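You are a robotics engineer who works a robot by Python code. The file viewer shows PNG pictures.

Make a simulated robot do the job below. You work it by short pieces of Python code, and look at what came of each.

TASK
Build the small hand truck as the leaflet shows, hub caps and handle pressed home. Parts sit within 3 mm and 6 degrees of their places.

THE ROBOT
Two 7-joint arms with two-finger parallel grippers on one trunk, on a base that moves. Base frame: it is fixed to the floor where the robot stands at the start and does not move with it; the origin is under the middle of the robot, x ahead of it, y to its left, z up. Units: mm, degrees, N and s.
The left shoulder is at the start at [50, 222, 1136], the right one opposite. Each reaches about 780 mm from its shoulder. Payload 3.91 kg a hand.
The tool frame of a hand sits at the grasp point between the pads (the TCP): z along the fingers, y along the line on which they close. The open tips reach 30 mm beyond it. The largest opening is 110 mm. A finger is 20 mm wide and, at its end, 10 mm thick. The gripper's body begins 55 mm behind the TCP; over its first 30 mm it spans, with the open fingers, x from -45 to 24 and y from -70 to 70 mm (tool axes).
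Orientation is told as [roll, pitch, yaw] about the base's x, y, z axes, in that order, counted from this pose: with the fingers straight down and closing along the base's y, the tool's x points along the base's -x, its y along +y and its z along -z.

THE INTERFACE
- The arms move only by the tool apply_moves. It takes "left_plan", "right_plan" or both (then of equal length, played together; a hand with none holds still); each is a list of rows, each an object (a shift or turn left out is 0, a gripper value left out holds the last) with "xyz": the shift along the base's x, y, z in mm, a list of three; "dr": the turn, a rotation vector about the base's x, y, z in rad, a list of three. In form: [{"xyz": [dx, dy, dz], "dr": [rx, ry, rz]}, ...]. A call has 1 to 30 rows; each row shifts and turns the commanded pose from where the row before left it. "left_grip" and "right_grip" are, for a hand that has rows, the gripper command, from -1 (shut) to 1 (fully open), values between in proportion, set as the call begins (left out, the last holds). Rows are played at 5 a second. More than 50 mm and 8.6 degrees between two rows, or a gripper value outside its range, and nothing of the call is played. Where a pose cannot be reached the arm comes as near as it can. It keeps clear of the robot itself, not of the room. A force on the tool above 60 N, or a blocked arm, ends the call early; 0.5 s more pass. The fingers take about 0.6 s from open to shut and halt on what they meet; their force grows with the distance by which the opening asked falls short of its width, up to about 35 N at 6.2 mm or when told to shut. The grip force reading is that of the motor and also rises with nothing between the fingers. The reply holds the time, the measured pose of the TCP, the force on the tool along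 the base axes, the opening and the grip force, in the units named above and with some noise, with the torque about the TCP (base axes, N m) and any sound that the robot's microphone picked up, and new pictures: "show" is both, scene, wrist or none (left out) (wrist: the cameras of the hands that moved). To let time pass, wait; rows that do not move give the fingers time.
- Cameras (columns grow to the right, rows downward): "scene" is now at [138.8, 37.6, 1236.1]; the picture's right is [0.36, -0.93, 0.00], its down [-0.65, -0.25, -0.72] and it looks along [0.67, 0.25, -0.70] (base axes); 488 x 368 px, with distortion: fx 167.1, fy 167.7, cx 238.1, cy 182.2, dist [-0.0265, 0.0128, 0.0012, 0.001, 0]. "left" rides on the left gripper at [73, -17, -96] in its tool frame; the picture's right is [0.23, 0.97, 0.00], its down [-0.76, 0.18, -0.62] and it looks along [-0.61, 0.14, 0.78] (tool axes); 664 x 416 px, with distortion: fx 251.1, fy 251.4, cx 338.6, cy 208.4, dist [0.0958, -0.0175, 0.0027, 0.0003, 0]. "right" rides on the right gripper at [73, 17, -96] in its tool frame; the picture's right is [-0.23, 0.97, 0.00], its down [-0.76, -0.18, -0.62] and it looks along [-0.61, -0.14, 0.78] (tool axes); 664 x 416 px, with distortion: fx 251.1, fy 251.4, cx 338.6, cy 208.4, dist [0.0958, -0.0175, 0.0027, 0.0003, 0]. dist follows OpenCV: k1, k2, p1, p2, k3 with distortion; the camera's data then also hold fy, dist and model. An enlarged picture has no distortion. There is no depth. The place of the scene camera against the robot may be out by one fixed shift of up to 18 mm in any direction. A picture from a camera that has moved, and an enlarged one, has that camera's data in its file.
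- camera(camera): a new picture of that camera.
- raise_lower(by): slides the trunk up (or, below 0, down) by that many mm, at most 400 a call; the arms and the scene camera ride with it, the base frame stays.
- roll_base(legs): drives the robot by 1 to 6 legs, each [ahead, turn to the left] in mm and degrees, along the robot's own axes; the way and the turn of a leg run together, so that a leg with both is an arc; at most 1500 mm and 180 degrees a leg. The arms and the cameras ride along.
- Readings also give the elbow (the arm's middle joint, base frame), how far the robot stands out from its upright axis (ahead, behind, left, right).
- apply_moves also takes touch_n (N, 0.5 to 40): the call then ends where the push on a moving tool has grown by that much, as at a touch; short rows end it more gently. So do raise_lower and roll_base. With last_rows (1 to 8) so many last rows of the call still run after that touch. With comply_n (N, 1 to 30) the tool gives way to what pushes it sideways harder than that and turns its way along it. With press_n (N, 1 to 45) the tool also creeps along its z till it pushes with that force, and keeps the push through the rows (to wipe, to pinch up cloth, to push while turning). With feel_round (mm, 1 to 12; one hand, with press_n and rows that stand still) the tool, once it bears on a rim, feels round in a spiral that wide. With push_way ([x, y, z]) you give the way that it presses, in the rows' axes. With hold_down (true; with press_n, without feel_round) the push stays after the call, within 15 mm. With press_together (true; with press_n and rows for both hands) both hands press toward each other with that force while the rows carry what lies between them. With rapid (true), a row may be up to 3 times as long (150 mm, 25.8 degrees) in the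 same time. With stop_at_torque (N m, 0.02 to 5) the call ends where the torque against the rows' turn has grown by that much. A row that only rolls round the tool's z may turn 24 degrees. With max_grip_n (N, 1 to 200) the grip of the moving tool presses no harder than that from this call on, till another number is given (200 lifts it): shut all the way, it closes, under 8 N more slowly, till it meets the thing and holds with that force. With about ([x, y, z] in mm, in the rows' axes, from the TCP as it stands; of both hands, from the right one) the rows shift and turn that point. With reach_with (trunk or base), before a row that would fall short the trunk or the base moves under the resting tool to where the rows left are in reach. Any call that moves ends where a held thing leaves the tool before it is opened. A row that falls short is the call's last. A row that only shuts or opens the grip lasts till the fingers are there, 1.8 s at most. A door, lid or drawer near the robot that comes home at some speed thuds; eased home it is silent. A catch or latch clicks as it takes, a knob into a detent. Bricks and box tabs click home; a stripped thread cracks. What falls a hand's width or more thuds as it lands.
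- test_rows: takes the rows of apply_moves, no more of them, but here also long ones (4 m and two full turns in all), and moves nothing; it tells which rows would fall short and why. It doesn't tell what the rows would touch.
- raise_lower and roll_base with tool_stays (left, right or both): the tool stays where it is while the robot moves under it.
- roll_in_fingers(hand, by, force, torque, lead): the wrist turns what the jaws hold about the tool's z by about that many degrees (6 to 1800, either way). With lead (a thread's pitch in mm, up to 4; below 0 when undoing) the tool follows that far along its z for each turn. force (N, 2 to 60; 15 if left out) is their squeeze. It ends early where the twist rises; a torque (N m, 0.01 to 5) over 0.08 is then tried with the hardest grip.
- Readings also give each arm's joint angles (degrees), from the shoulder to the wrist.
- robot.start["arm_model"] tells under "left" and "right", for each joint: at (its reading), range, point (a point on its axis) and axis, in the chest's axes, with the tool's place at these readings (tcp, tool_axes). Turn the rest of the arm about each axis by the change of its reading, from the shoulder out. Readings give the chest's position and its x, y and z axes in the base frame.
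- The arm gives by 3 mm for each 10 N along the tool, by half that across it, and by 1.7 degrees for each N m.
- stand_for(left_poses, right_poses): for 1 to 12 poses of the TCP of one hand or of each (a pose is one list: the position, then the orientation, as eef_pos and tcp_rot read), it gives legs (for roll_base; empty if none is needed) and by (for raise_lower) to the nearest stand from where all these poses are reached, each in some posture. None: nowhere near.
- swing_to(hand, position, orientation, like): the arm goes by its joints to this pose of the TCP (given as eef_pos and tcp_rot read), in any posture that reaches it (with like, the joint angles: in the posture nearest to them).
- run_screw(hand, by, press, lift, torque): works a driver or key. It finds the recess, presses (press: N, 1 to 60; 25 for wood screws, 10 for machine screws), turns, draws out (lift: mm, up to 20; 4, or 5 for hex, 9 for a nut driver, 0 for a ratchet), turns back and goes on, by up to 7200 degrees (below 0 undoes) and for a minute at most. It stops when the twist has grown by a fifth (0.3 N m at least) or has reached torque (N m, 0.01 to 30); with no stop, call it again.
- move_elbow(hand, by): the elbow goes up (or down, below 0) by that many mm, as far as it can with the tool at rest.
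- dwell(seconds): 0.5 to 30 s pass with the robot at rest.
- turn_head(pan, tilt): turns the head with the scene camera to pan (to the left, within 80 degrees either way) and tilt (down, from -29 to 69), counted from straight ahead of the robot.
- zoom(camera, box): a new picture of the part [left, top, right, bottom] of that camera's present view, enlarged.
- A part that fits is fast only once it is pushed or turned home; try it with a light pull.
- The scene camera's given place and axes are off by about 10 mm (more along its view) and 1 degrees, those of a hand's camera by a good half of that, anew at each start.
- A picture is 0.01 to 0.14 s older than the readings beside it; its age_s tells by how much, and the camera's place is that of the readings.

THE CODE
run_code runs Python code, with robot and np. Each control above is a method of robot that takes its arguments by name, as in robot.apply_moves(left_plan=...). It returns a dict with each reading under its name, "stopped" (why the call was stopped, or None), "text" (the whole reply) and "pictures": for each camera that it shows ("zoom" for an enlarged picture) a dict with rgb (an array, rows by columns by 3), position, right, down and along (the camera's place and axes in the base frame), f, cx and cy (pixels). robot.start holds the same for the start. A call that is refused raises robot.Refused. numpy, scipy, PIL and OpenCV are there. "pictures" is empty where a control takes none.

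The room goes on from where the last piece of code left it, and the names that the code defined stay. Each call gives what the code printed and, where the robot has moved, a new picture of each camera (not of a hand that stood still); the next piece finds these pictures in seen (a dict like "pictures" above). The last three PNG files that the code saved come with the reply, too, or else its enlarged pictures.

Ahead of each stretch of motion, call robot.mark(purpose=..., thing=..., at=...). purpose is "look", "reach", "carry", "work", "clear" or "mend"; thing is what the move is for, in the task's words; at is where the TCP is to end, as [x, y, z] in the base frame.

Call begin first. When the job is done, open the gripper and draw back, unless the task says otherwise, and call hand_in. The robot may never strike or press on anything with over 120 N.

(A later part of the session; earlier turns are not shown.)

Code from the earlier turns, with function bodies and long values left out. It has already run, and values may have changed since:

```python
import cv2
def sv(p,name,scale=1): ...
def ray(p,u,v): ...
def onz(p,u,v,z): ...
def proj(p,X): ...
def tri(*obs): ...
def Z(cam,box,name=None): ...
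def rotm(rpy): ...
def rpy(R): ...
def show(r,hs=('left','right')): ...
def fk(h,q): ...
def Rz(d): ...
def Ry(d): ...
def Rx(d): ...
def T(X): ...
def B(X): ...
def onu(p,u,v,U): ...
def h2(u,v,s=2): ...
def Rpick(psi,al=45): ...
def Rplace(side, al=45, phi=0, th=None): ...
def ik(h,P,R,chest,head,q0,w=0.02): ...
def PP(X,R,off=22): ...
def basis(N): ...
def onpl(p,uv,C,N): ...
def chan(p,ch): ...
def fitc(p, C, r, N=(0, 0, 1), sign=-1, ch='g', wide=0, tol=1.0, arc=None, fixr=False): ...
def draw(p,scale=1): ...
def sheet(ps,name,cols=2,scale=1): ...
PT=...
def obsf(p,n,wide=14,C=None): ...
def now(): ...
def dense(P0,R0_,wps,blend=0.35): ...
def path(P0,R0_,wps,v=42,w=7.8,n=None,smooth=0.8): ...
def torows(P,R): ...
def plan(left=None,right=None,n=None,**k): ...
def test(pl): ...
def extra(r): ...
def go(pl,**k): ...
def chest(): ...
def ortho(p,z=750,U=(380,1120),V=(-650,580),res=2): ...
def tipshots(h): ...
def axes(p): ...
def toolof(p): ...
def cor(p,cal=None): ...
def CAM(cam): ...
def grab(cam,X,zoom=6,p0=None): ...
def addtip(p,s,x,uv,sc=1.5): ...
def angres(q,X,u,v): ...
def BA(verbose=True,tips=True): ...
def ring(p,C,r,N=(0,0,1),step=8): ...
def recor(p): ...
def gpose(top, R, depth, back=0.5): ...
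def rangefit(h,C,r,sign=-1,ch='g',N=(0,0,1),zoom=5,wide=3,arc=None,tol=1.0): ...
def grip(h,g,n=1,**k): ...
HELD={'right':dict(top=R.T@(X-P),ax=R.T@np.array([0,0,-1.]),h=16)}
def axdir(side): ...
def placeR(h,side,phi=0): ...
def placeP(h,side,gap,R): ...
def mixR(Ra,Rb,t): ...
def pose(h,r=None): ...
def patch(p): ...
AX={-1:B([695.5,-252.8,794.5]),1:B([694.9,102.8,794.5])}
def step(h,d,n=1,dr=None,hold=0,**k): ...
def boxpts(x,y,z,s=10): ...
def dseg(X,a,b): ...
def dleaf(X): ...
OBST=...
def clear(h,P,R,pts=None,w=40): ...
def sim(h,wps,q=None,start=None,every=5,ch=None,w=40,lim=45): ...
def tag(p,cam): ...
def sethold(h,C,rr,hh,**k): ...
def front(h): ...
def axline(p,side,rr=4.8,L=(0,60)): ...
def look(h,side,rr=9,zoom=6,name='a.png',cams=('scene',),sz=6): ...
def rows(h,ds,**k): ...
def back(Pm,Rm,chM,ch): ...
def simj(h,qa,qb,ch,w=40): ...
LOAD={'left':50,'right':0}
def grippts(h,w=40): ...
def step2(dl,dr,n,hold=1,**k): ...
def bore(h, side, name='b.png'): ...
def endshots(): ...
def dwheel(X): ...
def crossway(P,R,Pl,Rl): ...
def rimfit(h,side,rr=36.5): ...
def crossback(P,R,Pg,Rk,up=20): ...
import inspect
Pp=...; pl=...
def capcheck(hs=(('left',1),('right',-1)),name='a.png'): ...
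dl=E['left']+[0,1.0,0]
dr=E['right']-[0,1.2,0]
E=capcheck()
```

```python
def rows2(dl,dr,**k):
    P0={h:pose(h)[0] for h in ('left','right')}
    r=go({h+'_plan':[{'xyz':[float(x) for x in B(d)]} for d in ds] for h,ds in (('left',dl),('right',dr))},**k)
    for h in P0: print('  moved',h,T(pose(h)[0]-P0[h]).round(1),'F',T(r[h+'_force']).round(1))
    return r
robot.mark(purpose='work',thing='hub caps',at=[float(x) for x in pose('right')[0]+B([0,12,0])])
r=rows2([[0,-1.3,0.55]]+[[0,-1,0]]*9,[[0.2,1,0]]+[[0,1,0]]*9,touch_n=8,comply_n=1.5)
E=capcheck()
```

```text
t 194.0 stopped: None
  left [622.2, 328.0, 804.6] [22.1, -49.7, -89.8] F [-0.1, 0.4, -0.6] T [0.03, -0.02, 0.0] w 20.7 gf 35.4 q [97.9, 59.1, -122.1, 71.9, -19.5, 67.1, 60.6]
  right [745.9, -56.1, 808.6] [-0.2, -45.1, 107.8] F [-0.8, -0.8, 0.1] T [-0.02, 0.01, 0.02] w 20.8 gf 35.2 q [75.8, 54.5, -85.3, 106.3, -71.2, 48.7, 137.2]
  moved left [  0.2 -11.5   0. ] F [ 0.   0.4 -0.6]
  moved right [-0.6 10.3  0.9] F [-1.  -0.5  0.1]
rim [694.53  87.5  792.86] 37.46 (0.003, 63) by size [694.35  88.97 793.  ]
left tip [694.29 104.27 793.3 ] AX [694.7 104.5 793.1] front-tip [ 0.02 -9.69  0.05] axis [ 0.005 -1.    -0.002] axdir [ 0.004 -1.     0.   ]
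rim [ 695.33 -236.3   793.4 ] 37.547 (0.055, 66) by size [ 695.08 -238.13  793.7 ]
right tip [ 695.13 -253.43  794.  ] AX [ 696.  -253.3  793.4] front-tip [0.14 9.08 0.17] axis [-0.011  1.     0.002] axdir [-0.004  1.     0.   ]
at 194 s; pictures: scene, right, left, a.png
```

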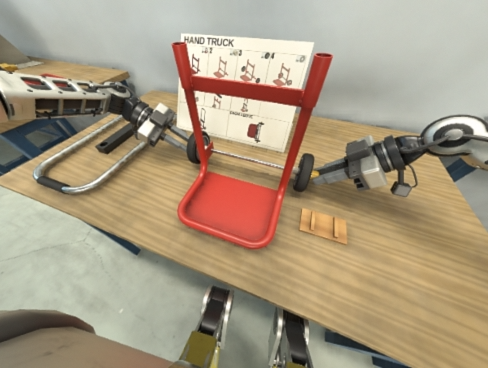

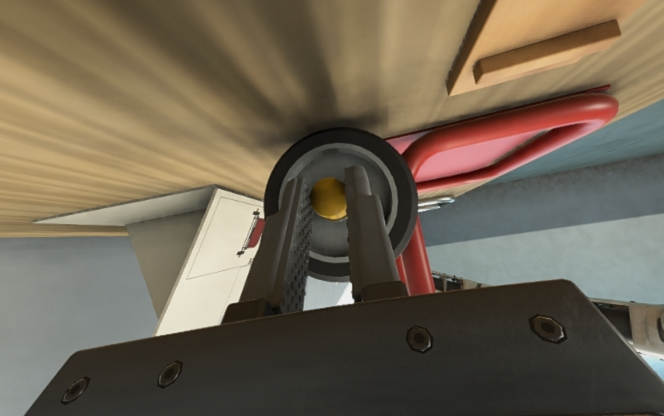

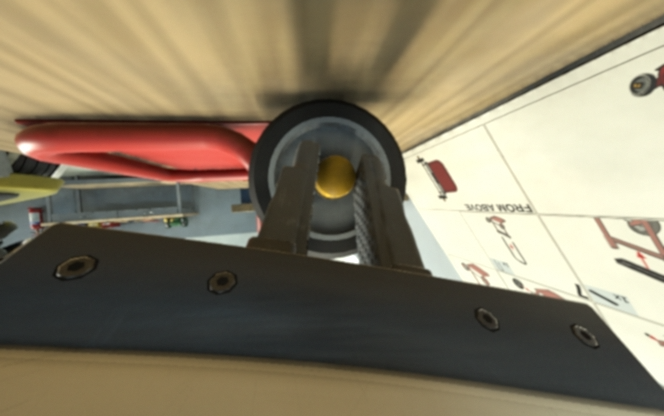

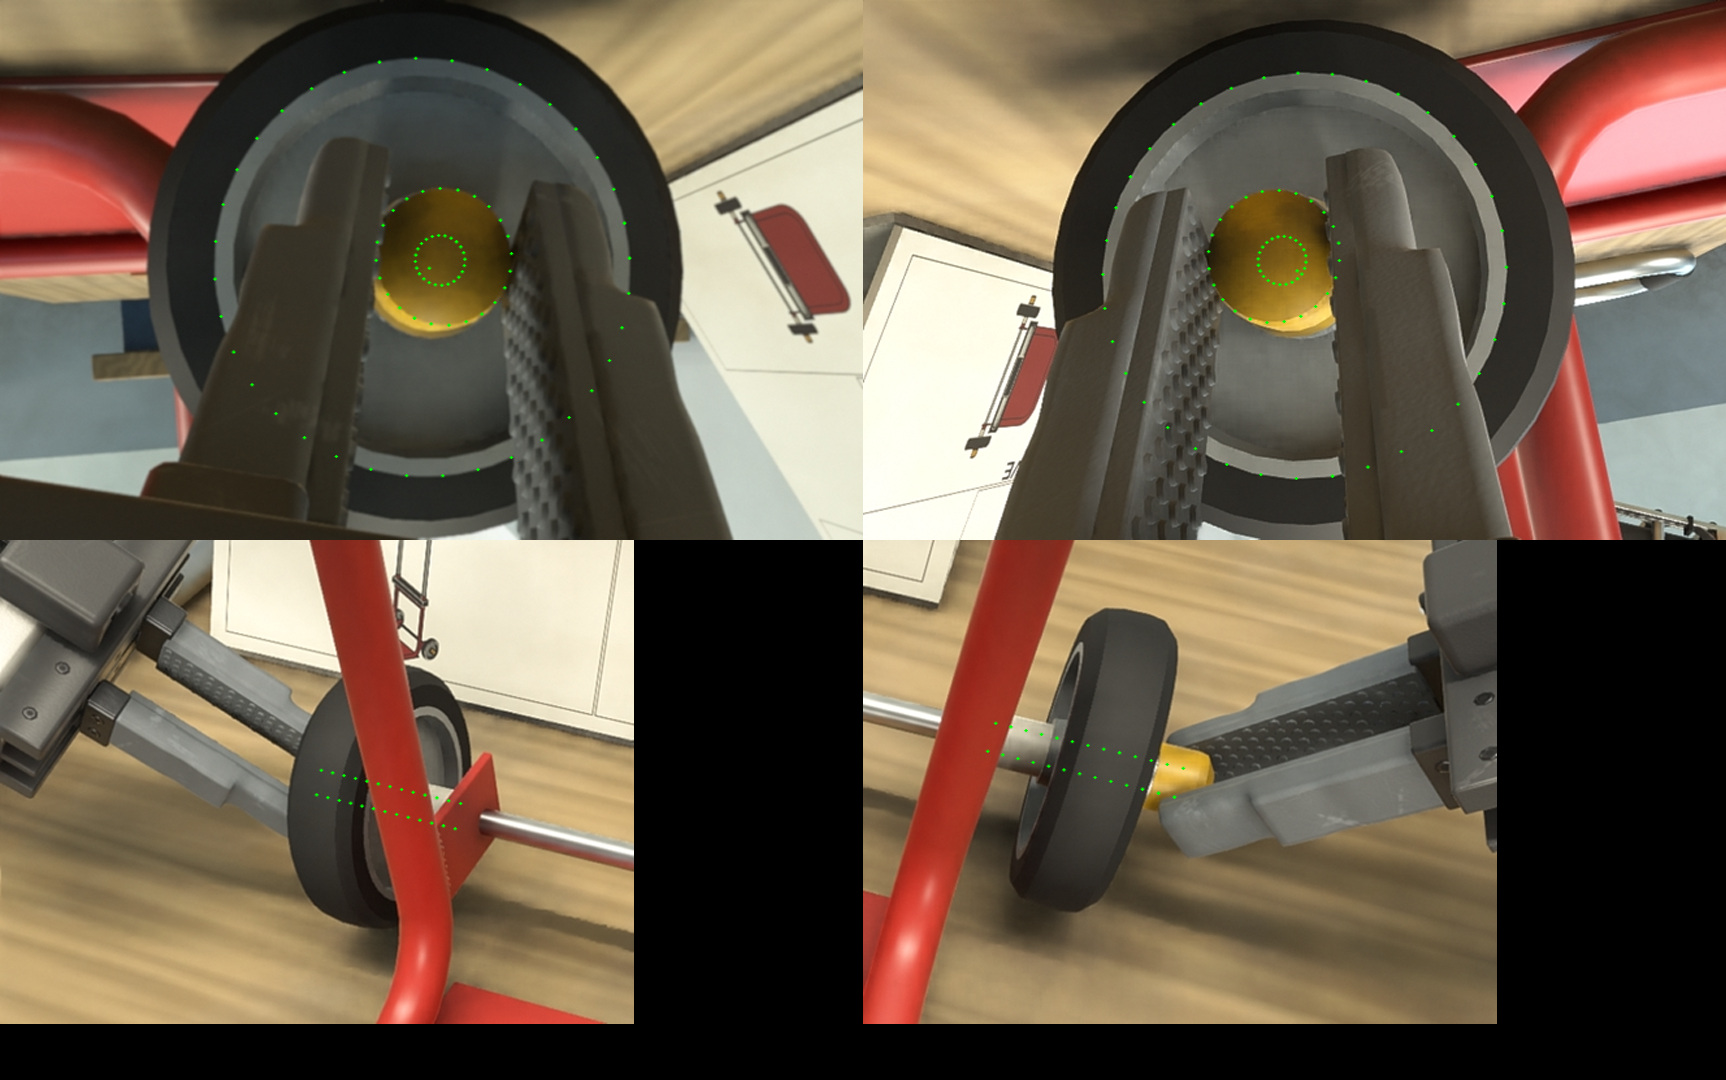

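```python
r=rows2([[0,-0.8,0]]*12,[[0,0.85,0]]*12,touch_n=22)
print(r['text'])
E=capcheck()
```

```text
>> heard: snap, snap
t 196.7 stopped: None
  left [622.7, 326.6, 805.5] [22.0, -49.1, -89.1] F [-4.4, 14.8, 0.1] T [0.1, 0.02, -0.01] w 20.7 gf 35.0 q [98.3, 59.6, -122.1, 73.1, -20.2, 65.9, 61.5]
  right [745.6, -52.3, 808.8] [0.0, -44.4, 107.5] F [3.6, -17.7, 3.2] T [-0.12, 0.02, 0.05] w 20.8 gf 34.4 q [76.3, 54.0, -85.5, 106.4, -72.2, 48.9, 138.9]
  moved left [ 0.1 -1.5  0.9] F [ 0.2 15.4  0.1]
  moved right [0.8 3.7 0.2] F [ -1.8 -18.    3.2]
time: 196.7
left_eef_pos: [622.7, 326.6, 805.5]
left_tcp_rot: [22.0, -49.1, -89.1]
left_force: [-4.4, 14.8, 0.1]
left_torque: [0.1, 0.02, -0.01]
left_grip_width: 20.7
left_gripper_force: 35.0
left_joint angles: [98.3, 59.6, -122.1, 73.1, -20.2, 65.9, 61.5]
left_elbow: [293.9, 372.2, 1027.6]
right_eef_pos: [745.6, -52.3, 808.8]
right_tcp_rot: [0.0, -44.4, 107.5]
right_force: [3.6, -17.7, 3.2]
right_torque: [-0.12, 0.02, 0.05]
right_grip_width: 20.8
right_gripper_force: 34.4
right_joint angles: [76.3, 54.0, -85.5, 106.4, -72.2, 48.9, 138.9]
right_elbow: [702.4, -456.8, 967.8]
left joints allow a turn about the tool's z of: [250.0, -120.0]
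right joints allow a turn about the tool's z of: [30.0, -310.0]
trunk travel left (down, up): [-254.0, 229.0]
robot x, y, heading: [299.8, -140.9, 24.9]
stands out: [550.0, 293.0, 536.0, 515.0]
chest position: [298.4, -146.6, 1011.2]
chest axes: [[0.9064, 0.4224, 0.0003], [-0.4224, 0.9064, 0.0003], [-0.0002, -0.0004, 1.0]]
head pan, tilt: [12.0, 49.9]
heard: snap, snap
rim [694.81  87.5  793.5 ] 37.498 (0.003, 63) by size [694.59  89.11 793.67]
left tip [694.54 104.41 793.97] AX [694.7 104.5 793.1] front-tip [  0.23 -11.17  -0.06] axis [ 0.016 -1.    -0.012] axdir [ 0.004 -1.     0.   ]
rim [ 696.52 -236.3   793.53] 37.24 (0.053, 67) by size [ 696.44 -236.86  793.63]
right tip [ 696.5  -252.16  793.93] AX [ 696.  -253.3  793.4] front-tip [-0.33 11.34  0.06] axis [-0.008  1.    -0.01 ] axdir [-0.004  1.     0.   ]
at 197 s; pictures: scene, a.png
```

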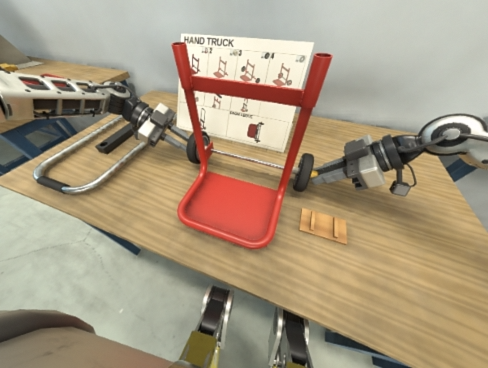

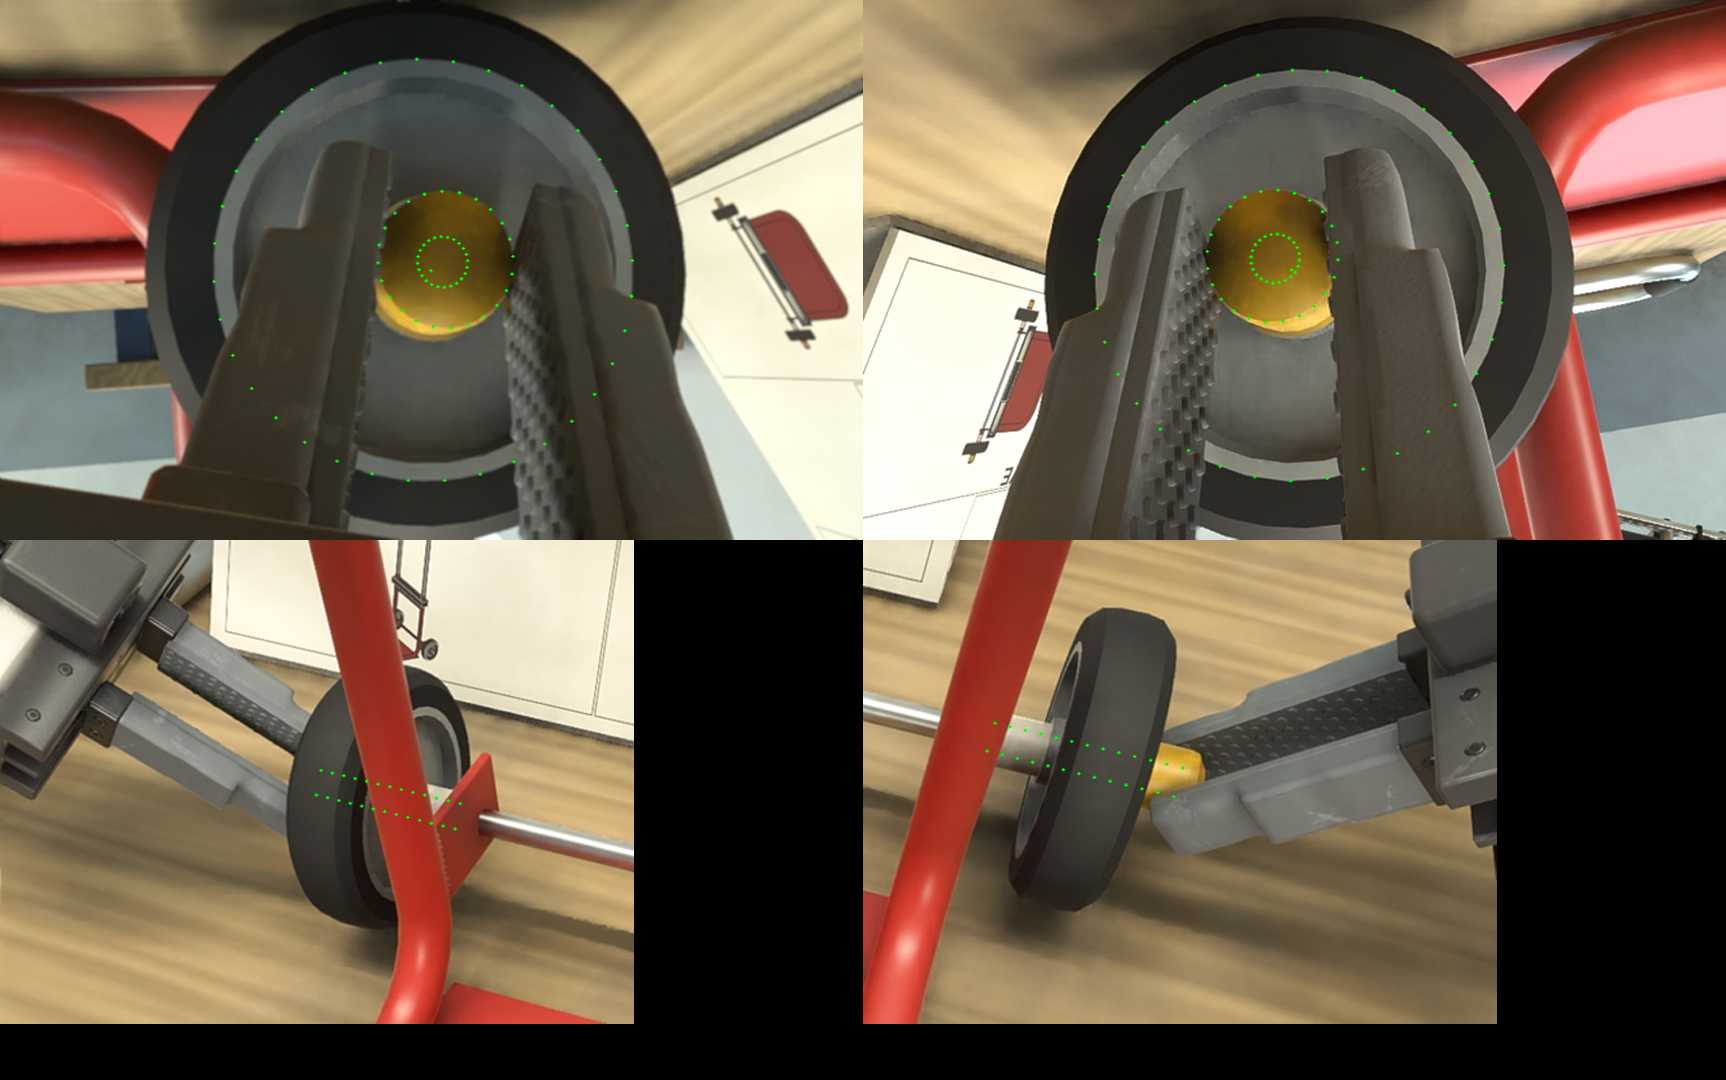

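```python
robot.mark(purpose='work',thing='hub caps, light pull',at=[float(x) for x in pose('right')[0]+B([0,-2,0])])
r=rows2([[0,2,0]]*3+[[0,0,0]]*2,[[0,-2,0]]*3+[[0,0,0]]*2)
```

```text
t 197.8 stopped: None
  left [622.9, 326.7, 805.3] [22.1, -49.4, -89.4] F [0.0, 3.7, 1.4] T [0.09, 0.03, 0.09] w 20.7 gf 34.9 q [98.1, 59.4, -121.9, 72.7, -20.0, 66.3, 61.3]
  right [745.5, -52.4, 808.6] [-0.5, -44.8, 107.5] F [2.8, -1.2, 2.1] T [-0.15, 0.0, -0.02] w 20.8 gf 34.7 q [76.0, 54.3, -85.4, 106.6, -72.1, 48.4, 138.4]
  moved left [ 0.2  0.  -0.2] F [1.1 3.5 1.4]
  moved right [-0.1 -0.1 -0.2] F [ 2.3 -2.   2.1]
at 198 s; pictures: scene
```

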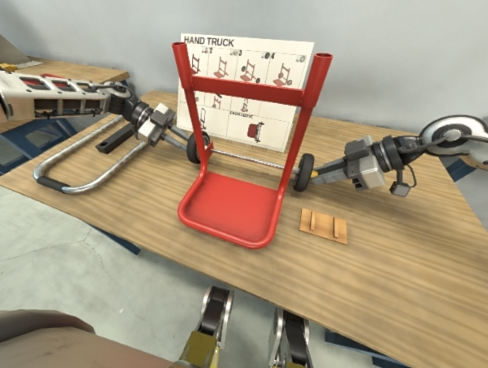

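```python
r=rows2([[0,2,0]]*2+[[0,0,0]]*3,[[0,-1.5,0]]*2+[[0,0,0]]*3)
E=capcheck()
```

```text
t 198.9 stopped: None
  left [623.0, 326.8, 805.2] [22.1, -49.7, -89.6] F [2.3, -3.6, -0.9] T [0.04, 0.02, 0.15] w 20.6 gf 35.3 q [97.8, 59.3, -121.7, 72.4, -19.8, 66.7, 61.0]
  right [745.6, -52.5, 808.5] [-0.5, -45.2, 107.7] F [0.3, 2.7, 1.9] T [-0.02, -0.07, -0.04] w 20.8 gf 35.2 q [75.7, 54.3, -85.3, 106.5, -71.7, 48.3, 137.8]
  moved left [ 0.1  0.1 -0.1] F [ 1.1 -4.1 -0.9]
  moved right [ 0.1 -0.1 -0.1] F [1.1 2.5 1.9]
rim [694.89  87.5  793.39] 37.498 (0.002, 63) by size [694.69  89.11 793.54]
left tip [694.63 104.41 793.84] AX [694.7 104.5 793.1] front-tip [  0.21 -11.21   0.11] axis [ 0.009 -1.    -0.002] axdir [ 0.004 -1.     0.   ]
rim [ 696.51 -236.3   793.53] 37.243 (0.059, 66) by size [ 696.43 -236.87  793.63]
right tip [ 696.48 -252.17  793.93] AX [ 696.  -253.3  793.4] front-tip [-0.2  11.37  0.19] axis [-0.006  1.     0.003] axdir [-0.004  1.     0.   ]
at 199 s; pictures: scene, a.png
```

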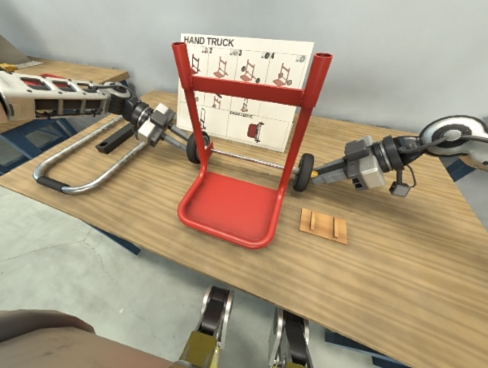

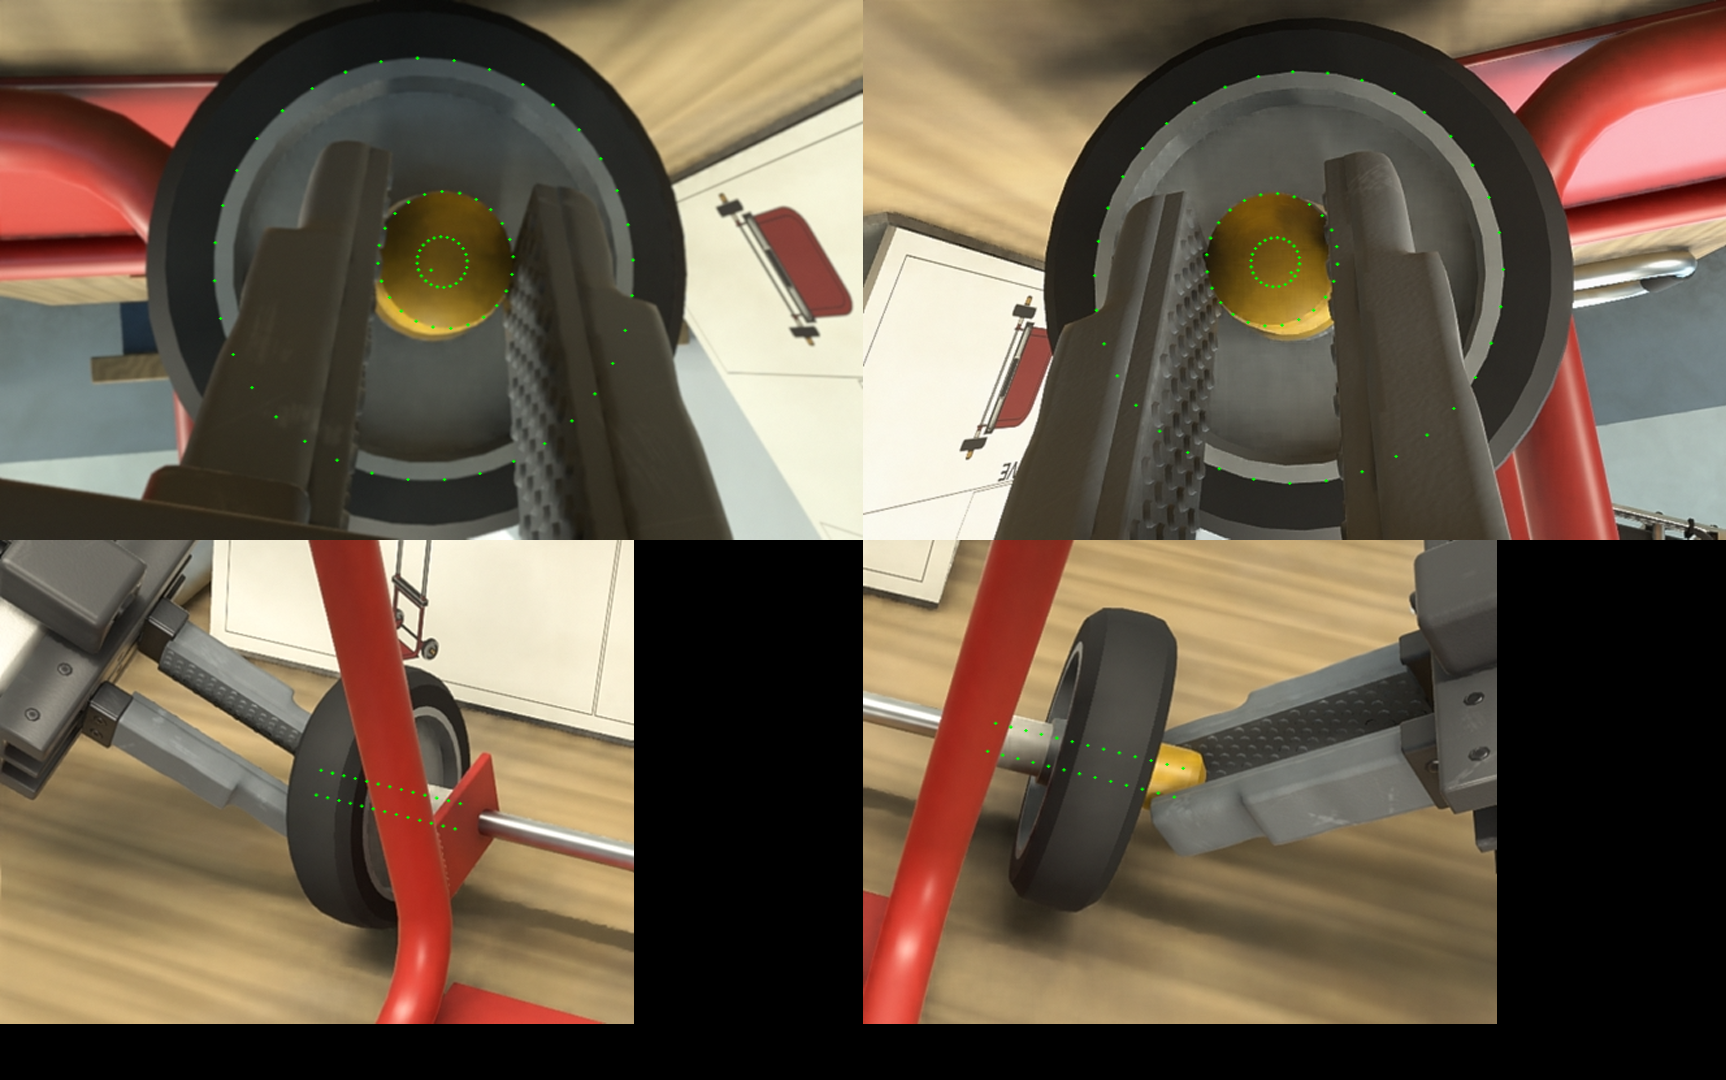

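```python
r=rows2([[0,2,0]]+[[0,0,0]]*3,[[0,-2.5,0]]+[[0,0,0]]*3)
for h,side in (('left',1),('right',-1)):
    X,p=rimfit(h,side,37.1); print(T(front(h)-(X-axdir(side)*15.3)))
print(OBST)
print({k:T(v).round(1) for k,v in PT.items()})
print([ (j['range']) for j in robot.start['arm_model']['left']['joints']] if 'joints' in robot.start['arm_model']['left'] else robot.start['arm_model']['left'])
```

```text
t 199.8 stopped: None
  left [622.9, 326.9, 805.1] [22.4, -49.9, -89.9] F [5.5, -6.3, 1.0] T [-0.05, 0.0, 0.16] w 20.6 gf 35.2 q [97.6, 59.3, -121.6, 72.2, -19.6, 66.9, 60.7]
  right [745.7, -52.5, 808.4] [-0.5, -45.3, 107.9] F [-0.4, 7.1, 2.5] T [0.05, -0.06, -0.06] w 20.8 gf 34.7 q [75.6, 54.3, -85.2, 106.4, -71.4, 48.3, 137.4]
  moved left [-0.1  0.1 -0.1] F [ 3.4 -7.7  1. ]
  moved right [ 0.1 -0.  -0.1] F [1.7 6.9 2.5]
rim [694.84  87.5  793.55] 37.508 (0.009, 63) by size [694.63  89.15 793.7 ]
[  0.187 -11.177   0.305]
rim [ 696.54 -236.3   793.44] 37.242 (0.057, 66) by size [ 696.46 -236.87  793.53]
[-0.246 11.364  0.539]
{'leaf': <function dleaf at 0x7f922958be20>, 'table': <function <lambda> at 0x7f922958bec0>, 'frame': <function <lambda> at 0x7f922958bba0>, 'wheel': <function dwheel at 0x7f9228dc7d80>}
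{'w1': array([ 651.6, -463.2,  768.3]), 'w2': array([ 896.4, -334.3,  769.2]), 'sp': array([ 451.6, -465.4,  756.3]), 'wa1': array([ 596.7, -272.7,  758.7]), 'wa2': array([ 598.2, -318.1,  758.8]), 'cap2': array([ 948.9, -204.4,  756.6]), 'cap1': array([ 510.7, -342.9,  756. ]), 'sp2': array([1064.1,  209.1,  755.9]), 'b1': array([631.3, 412. , 764.9]), 'b2': array([851.9, 413.4, 764.9]), 'lTL': array([ 975.9,  256.8, 1006.2]), 'lBL': array([825.4, 258.9, 745.1]), 'lBR': array([ 822., -163.,  739.]), 'axL': array([694. , 104.9, 793.2])}
{'at': [124.75, 50.62, -90.4, 125.12, 123.49, -98.42, 77.1], 'range': [[-66.0, 170.0], [-23.0, 147.0], [-147.0, 147.0], [2.0, 144.0], [-164.0, 164.0], [-115.0, 115.0], [-172.0, 172.0]], 'point': [[50.0, 157.8, 0.0], [50.0, 222.2, 0.0], [96.5, 291.3, 32.3], [217.9, 439.6, 116.3], [254.3, 356.1, 140.8], [298.0, 167.4, 169.8], [298.0, 167.4, 114.8]], 'axis': [[0.0, -1.0, 0.0], [-0.57, 0.0, 0.8217], [-0.5213, -0.773, -0.3616], [0.5655, 0.0044, -0.8247], [-0.2229, 0.9636, -0.1477], [-0.9743, -0.2254, -0.0002], [-0.0005, 0.0013, 1.0]], 'slides': [False, False, False, False, False, False, False], 'tcp': [298.1, 167.2, -20.2], 'tool_axes': [[-1.0, -0.0023, -0.0005], [-0.0023, 1.0, -0.0013], [0.0005, -0.0013, -1.0]]}
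at 200 s; pictures: scene, 670_zoom.png, 672_zoom.png
```

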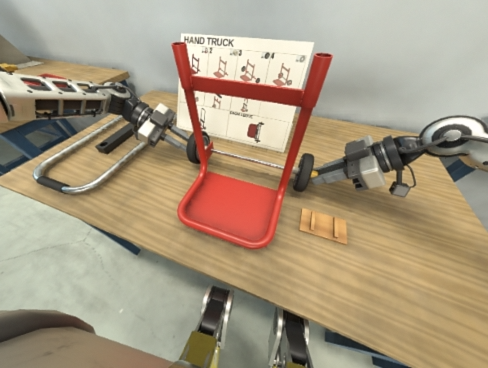

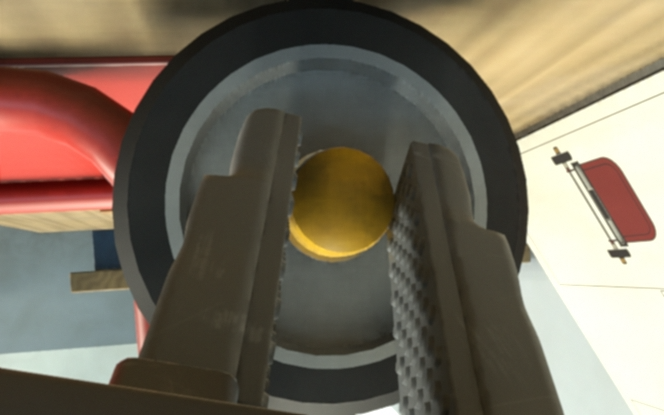

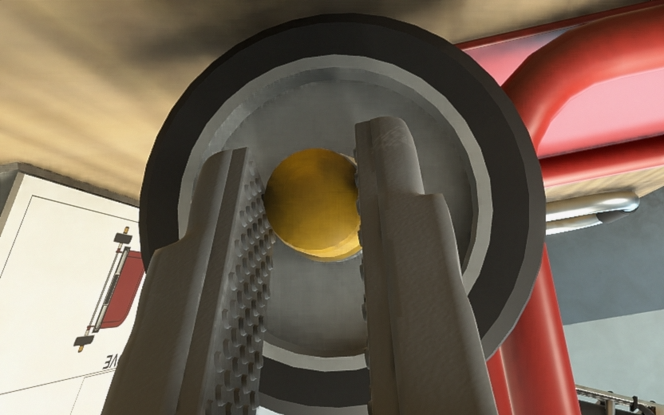

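```python
import glob,os
print(sorted(glob.glob('*.png'),key=os.path.getmtime)[:60])
ps=[grab('scene',B([700,412,750]),2.2),grab('scene',B([740,412,750]),6),grab('scene',B([860,100,810]),4),grab('left',B([880,150,850]),1.8)]
sheet(ps,'a.png',2,1.5)
```

```text
['c.png', 'b.png', 'a.png']
at 200 s; pictures: a.png
```

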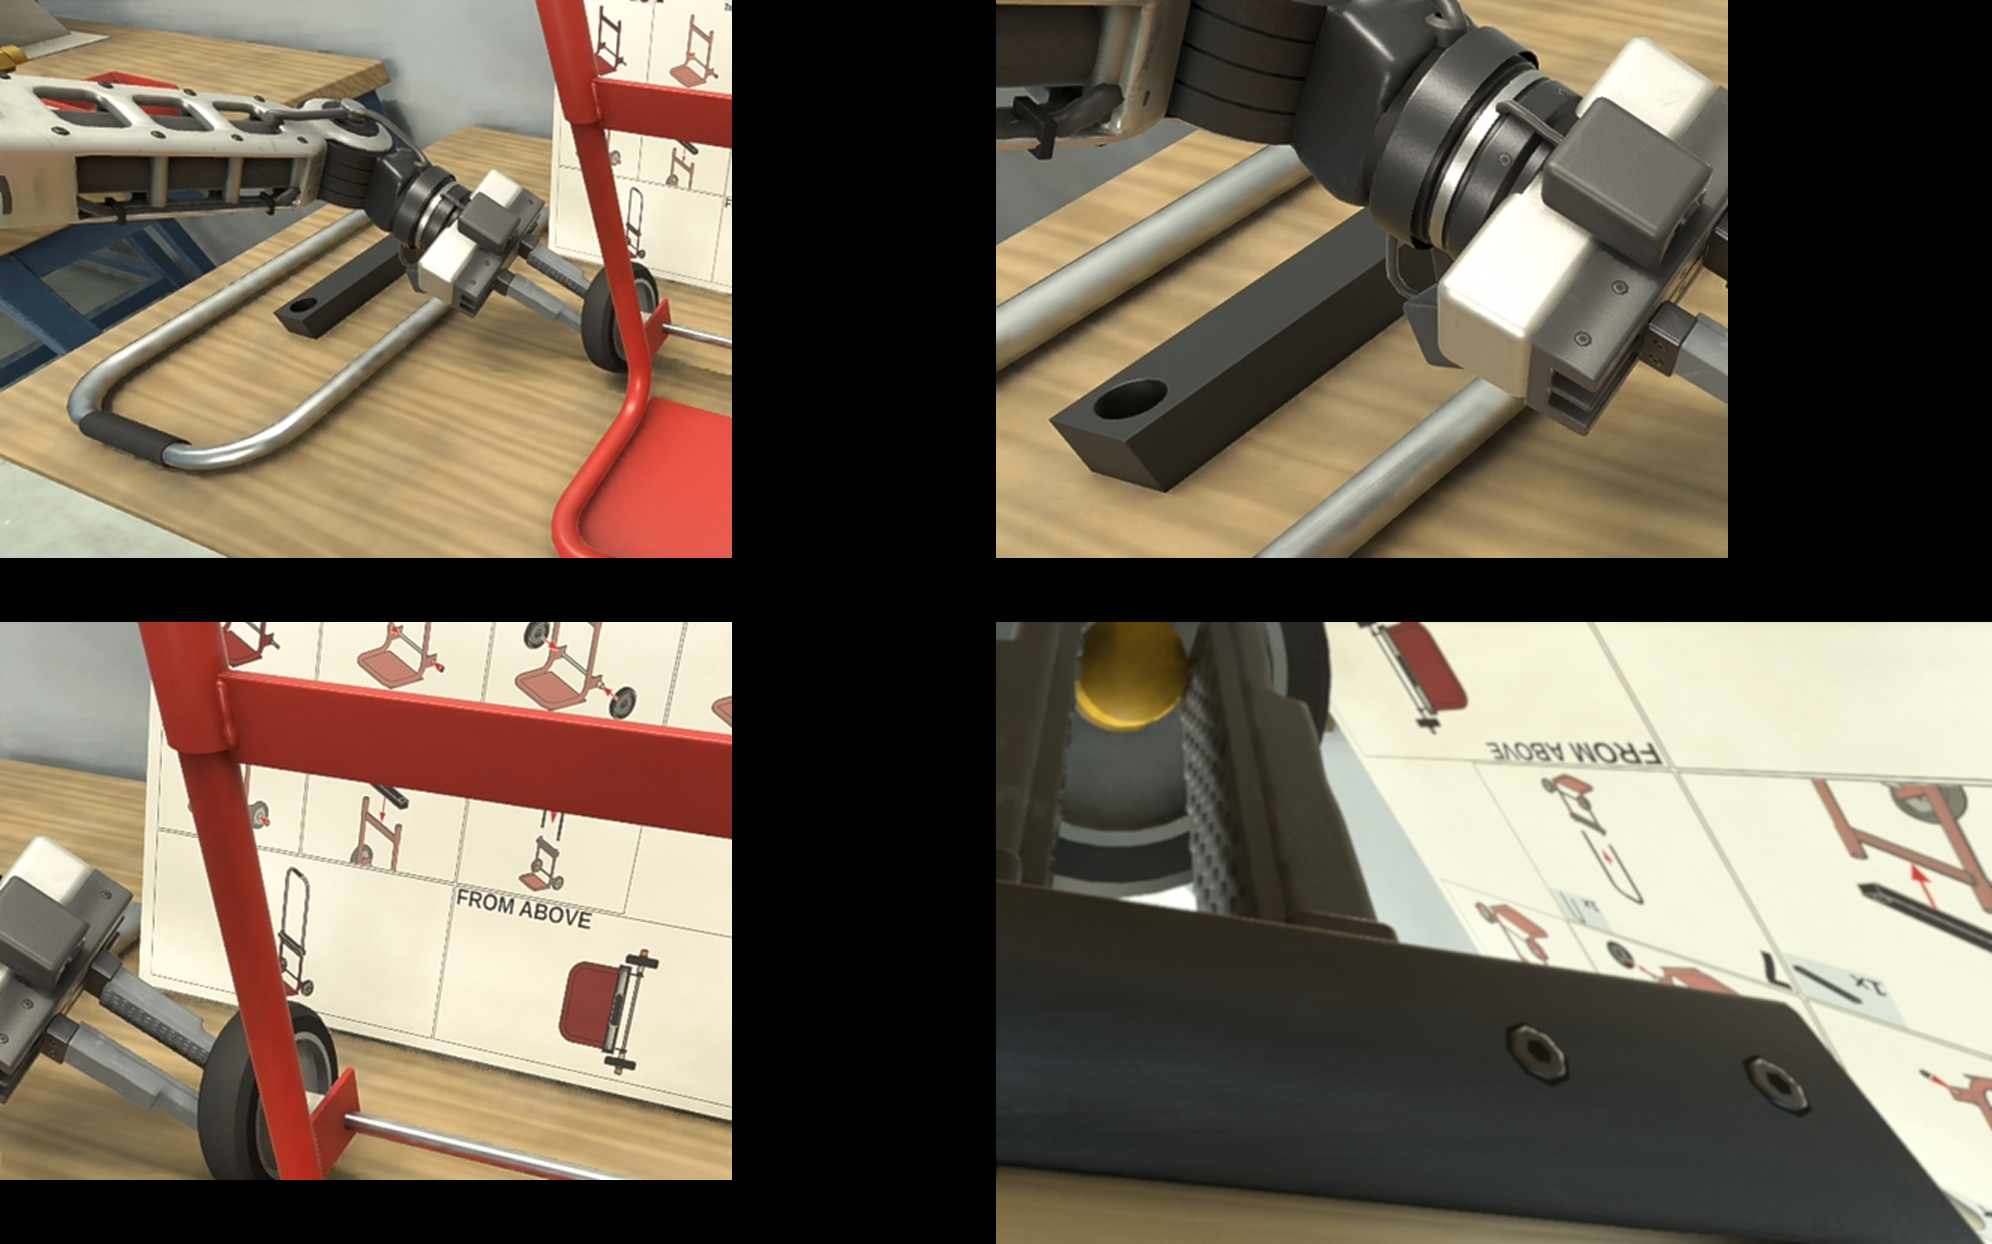

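```python
s0=CAM('scene')
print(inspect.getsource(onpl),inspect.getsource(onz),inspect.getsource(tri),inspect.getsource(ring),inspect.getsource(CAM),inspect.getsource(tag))
nl=np.cross(PT['lTL']-PT['lBL'],PT['lBR']-PT['lBL']); nl/=np.linalg.norm(nl)
def crop(p,c,hw,sc):
    u,v=int(c[0]),int(c[1]); im=p['rgb'][max(0,v-hw):v+hw,max(0,u-hw):u+hw]
    return cv2.resize(np.ascontiguousarray(im),(2*hw*sc,2*hw*sc),interpolation=cv2.INTER_CUBIC)
p3=ps[2]; print(p3['rgb'].shape)
def lp(p,u,v):
    d=p['along']+p['right']*(u-p['cx'])/p['f']+p['down']*(v-p['cy'])/p['f']; return p['position']+d*((PT['lBL']-p['position'])@nl)/(d@nl)
LP={'fin':lp(p3,293/1.5,(935-622)/1.5),'s7':lp(p3,547/1.5,(850-622)/1.5),'s6':lp(p3,380/1.5,(810-622)/1.5),'top':lp(p3,610/1.5,(1010-622)/1.5)}
ims=[]
for c,k in (('scene','fin'),('scene','s7'),('scene','top'),('left','fin'),('left','s7'),('left','s6')):
    q=grab(c,LP[k],6); hw=100 if c=='scene' else 200
    im=crop(q,np.clip(proj(q,LP[k]),hw,np.array(q['rgb'].shape[1::-1])-hw),hw,1); im=cv2.resize(im,(620,620),interpolation=cv2.INTER_CUBIC)
    ims.append(im if c=='scene' else im[::-1,::-1])
sv(np.vstack([np.hstack(ims[:3]),np.hstack(ims[3:])]),'a.png')
q=grab('scene',PT['b1'],6); C,r_,uv,qq=fitc(q,PT['b1'],11.5,sign=1,wide=8,tol=1.5); print(T(C),r_,qq)
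sheet([q],'b.png',1,2.5)
```

```text
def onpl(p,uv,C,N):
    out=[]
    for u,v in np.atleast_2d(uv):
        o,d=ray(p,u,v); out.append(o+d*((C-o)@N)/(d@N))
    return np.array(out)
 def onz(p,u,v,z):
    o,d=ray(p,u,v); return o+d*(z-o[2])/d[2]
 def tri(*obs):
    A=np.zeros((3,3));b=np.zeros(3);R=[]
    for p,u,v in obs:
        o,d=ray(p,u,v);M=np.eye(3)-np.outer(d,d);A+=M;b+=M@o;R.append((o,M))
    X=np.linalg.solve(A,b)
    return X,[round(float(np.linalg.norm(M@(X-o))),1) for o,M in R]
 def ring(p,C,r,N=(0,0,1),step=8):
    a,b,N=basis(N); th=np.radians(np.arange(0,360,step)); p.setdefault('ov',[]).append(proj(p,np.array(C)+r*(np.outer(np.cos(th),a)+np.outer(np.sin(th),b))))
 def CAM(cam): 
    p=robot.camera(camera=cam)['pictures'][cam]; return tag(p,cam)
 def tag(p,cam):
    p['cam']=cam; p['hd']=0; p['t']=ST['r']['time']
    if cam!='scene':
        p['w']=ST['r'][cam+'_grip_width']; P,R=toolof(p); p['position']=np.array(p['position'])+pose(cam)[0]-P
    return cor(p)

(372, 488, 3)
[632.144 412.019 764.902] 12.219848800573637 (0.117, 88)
at 200 s; pictures: a.png, b.png
```

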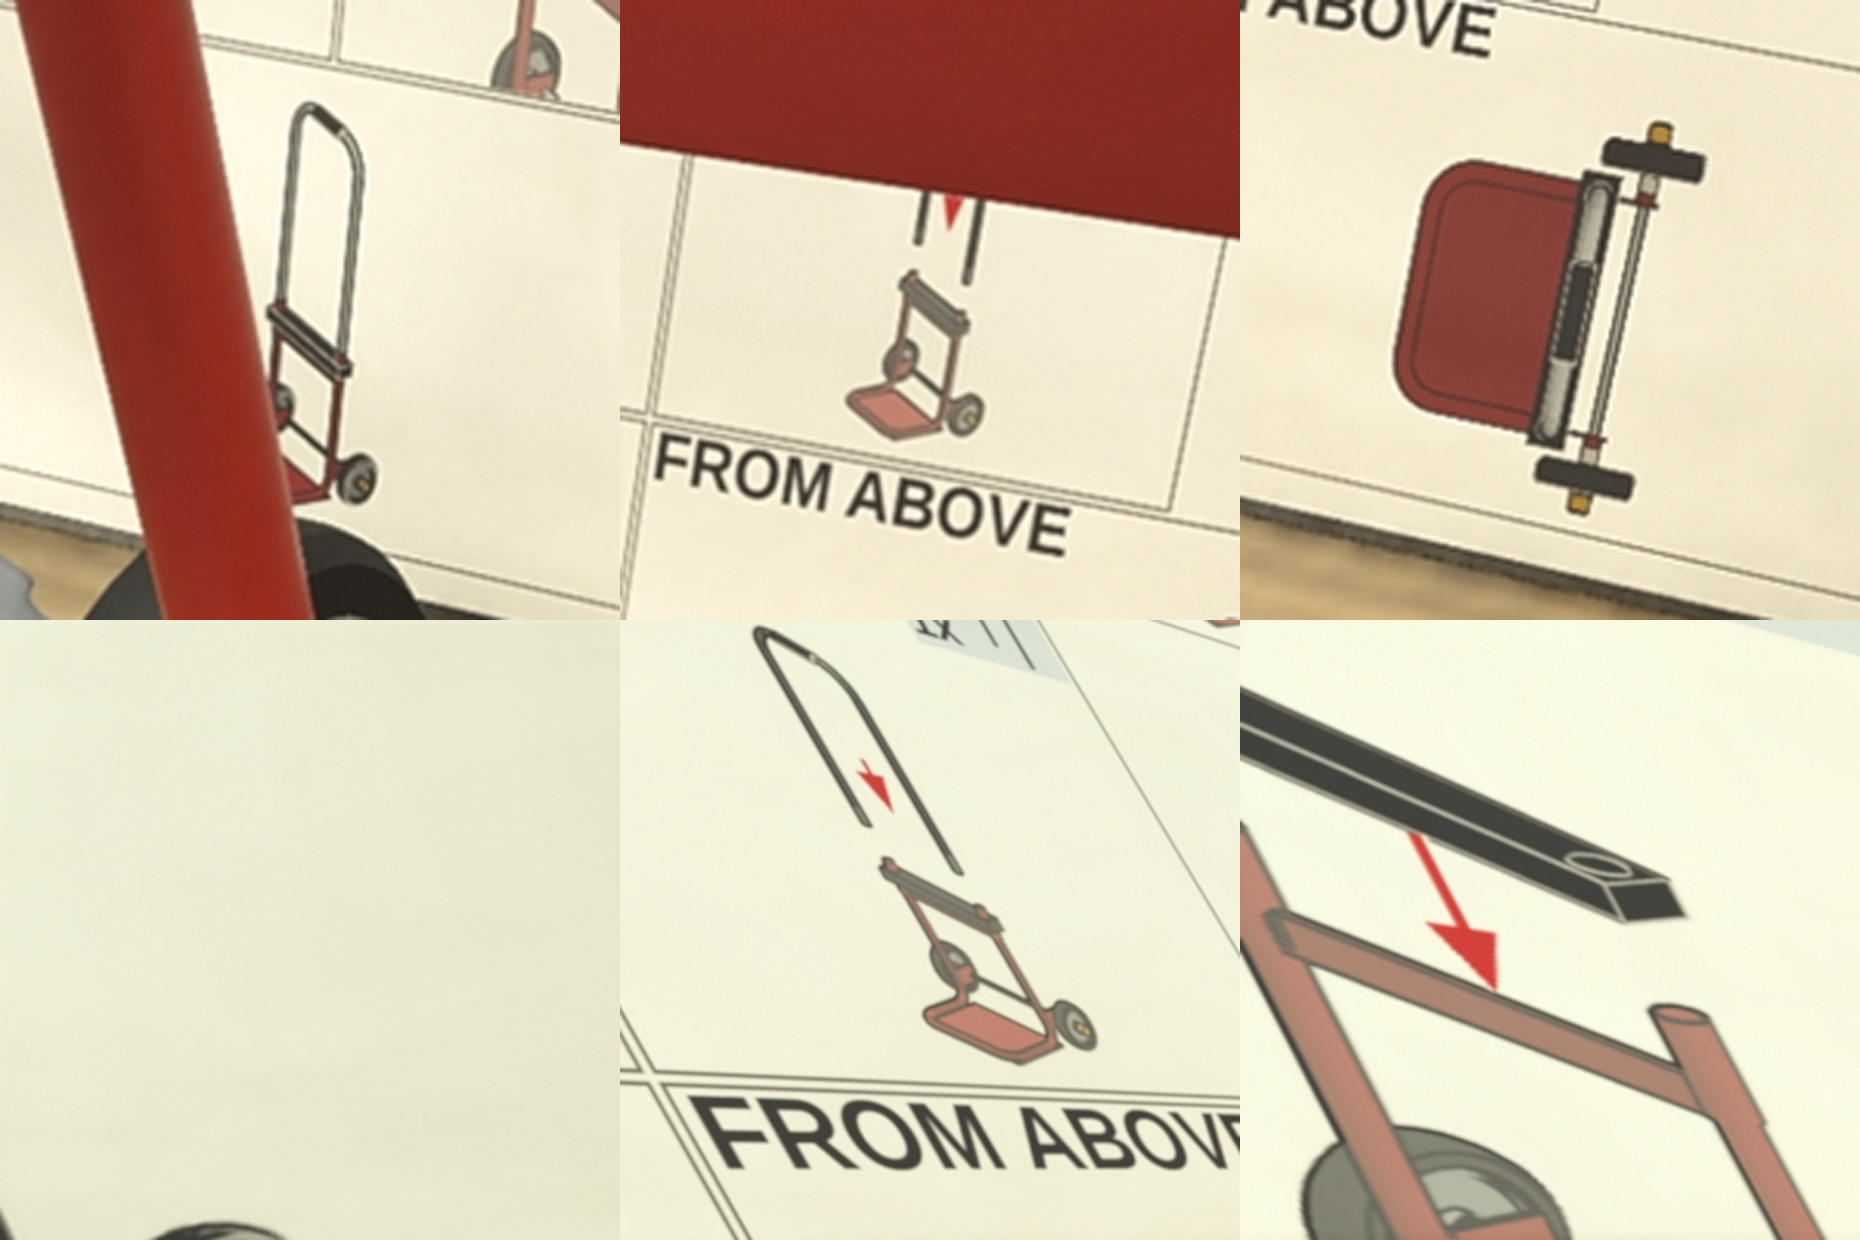

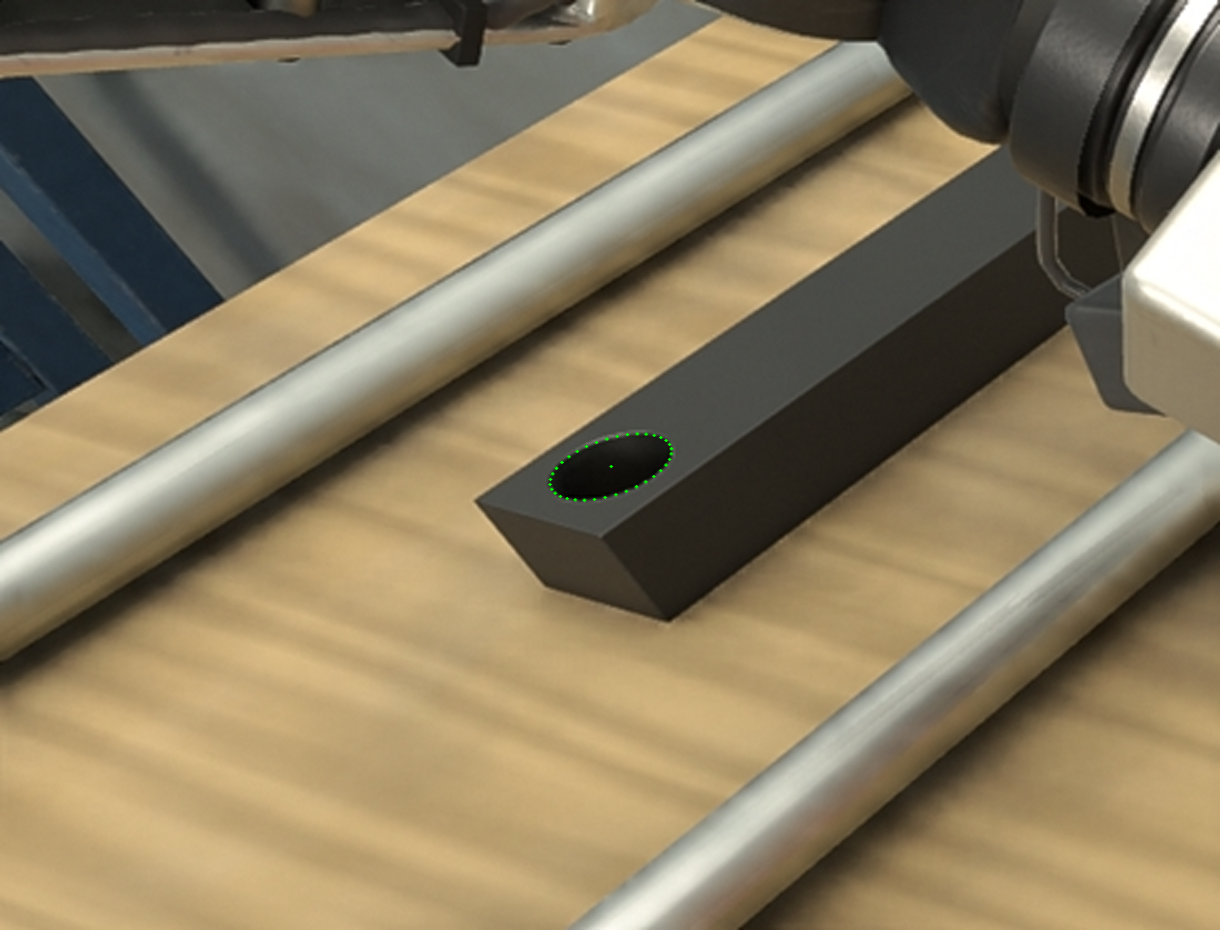

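```python
LOAD['left']=0; LOAD['right']=0
print('right cam',T(CAM('right')['position']),'scene',T(s0['position']))
bc=(PT['b1']+PT['b2'])/2; bd=T(PT['b2']-PT['b1']); psi=np.degrees(np.arctan2(bd[1],bd[0])); print(T(bc),psi)
q=grab('scene',PT['b1'],6)
for uv in ((476,499),(603,537)): print(T(onz(q,uv[0]/2.5,uv[1]/2.5,764.9)))
for uv in ((545,587),(668,622)): print(T(onz(q,uv[0]/2.5,uv[1]/2.5,740)))
OBST['handle']=lambda X:np.min([dseg(X,[510,v,750],[895,v,750])-9 for v in (302,522)]+[dseg(X,[462,350,751],[462,474,751])-11],0)
OBST['bar']=lambda X:dseg(X,[625,412,750],[860,413,750])-20
AL=36
Rb=Rpick(psi,AL); Pb=gpose(bc,Rb,20.5,0); print(T(Pb))
Pl,Rl=pose('left'); Pr,Rr=pose('right')
wl=[(Pl+B([0,25,10]),Rl,25),(B([690,200,865]),mixR(Rl,Rb,0.2)),(B([705,360,875]),mixR(Rl,Rb,0.85)),(Pb+B([0,0,45]),Rb,25)]
wr=[(Pr+B([0,-25,10]),Rr,25),(Pr+B([0,-70,100]),Rr)]
q1=sim('left',wl,w=60); sim('right',wr,w=110)
pl=plan(left=wl,right=wr); test(pl)
c,hd=chest()
print(ik('left',Pb,Rb,c,hd,q1)[:2])
```

```text
right cam [ 674.765 -386.704  817.437] scene [ 364.74  -174.963 1102.698]
[741.591 412.692 764.899] 0.3841148077938773
[612.544 429.963 764.9  ]
[612.275 391.656 764.9  ]
[612.131 430.557 740.   ]
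[612.624 393.334 740.   ]
[732.047 412.628 774.547]
5 [ 109.   60. -122.   64.  -35.   79.   48.] e0 elbow [ 384.  267. 1054.] wrist [ 664.  324. 1012.] tcp [691. 207. 864.]
10 [ 114.   63. -123.   62.  -54.   74.   19.] e0 elbow [ 370.  271. 1063.] wrist [ 648.  349. 1044.] tcp [699. 291. 871.]
15 [ 112.   68. -121.   61.  -64.   57.  -12.] e0 elbow [ 349.  281. 1049.] wrist [ 617.  384. 1025.] tcp [712. 373. 861.]
18 [  99.   64. -116.   49.  -55.   47.  -34.] e0 elbow [ 371.  276. 1025.] wrist [620. 412. 973.] tcp [732. 413. 820.]
  clear {'fing/table': (35, 1), 'fing/wheel': (18, 1), 'fing/bar': (29, 18), 'cam/table': (31, 1), 'cam/handle': (31, 1)}
5 [ 85.  65. -77. 108. -59.  64. 134.] e0 elbow [ 497. -682. 1002.] wrist [ 696. -477. 1042.] tcp [ 696. -342.  908.]
  clear {'fing/wheel': (15, 1)}
rows {'left_plan': 18, 'right_plan': 18}
every row is in reach
(array([  90.928,   62.626, -114.524,   46.684,  -50.615,   42.312,  -38.233]), np.float64(0.00398737968449664))
at 200 s; pictures: scene, 699_zoom.png
```

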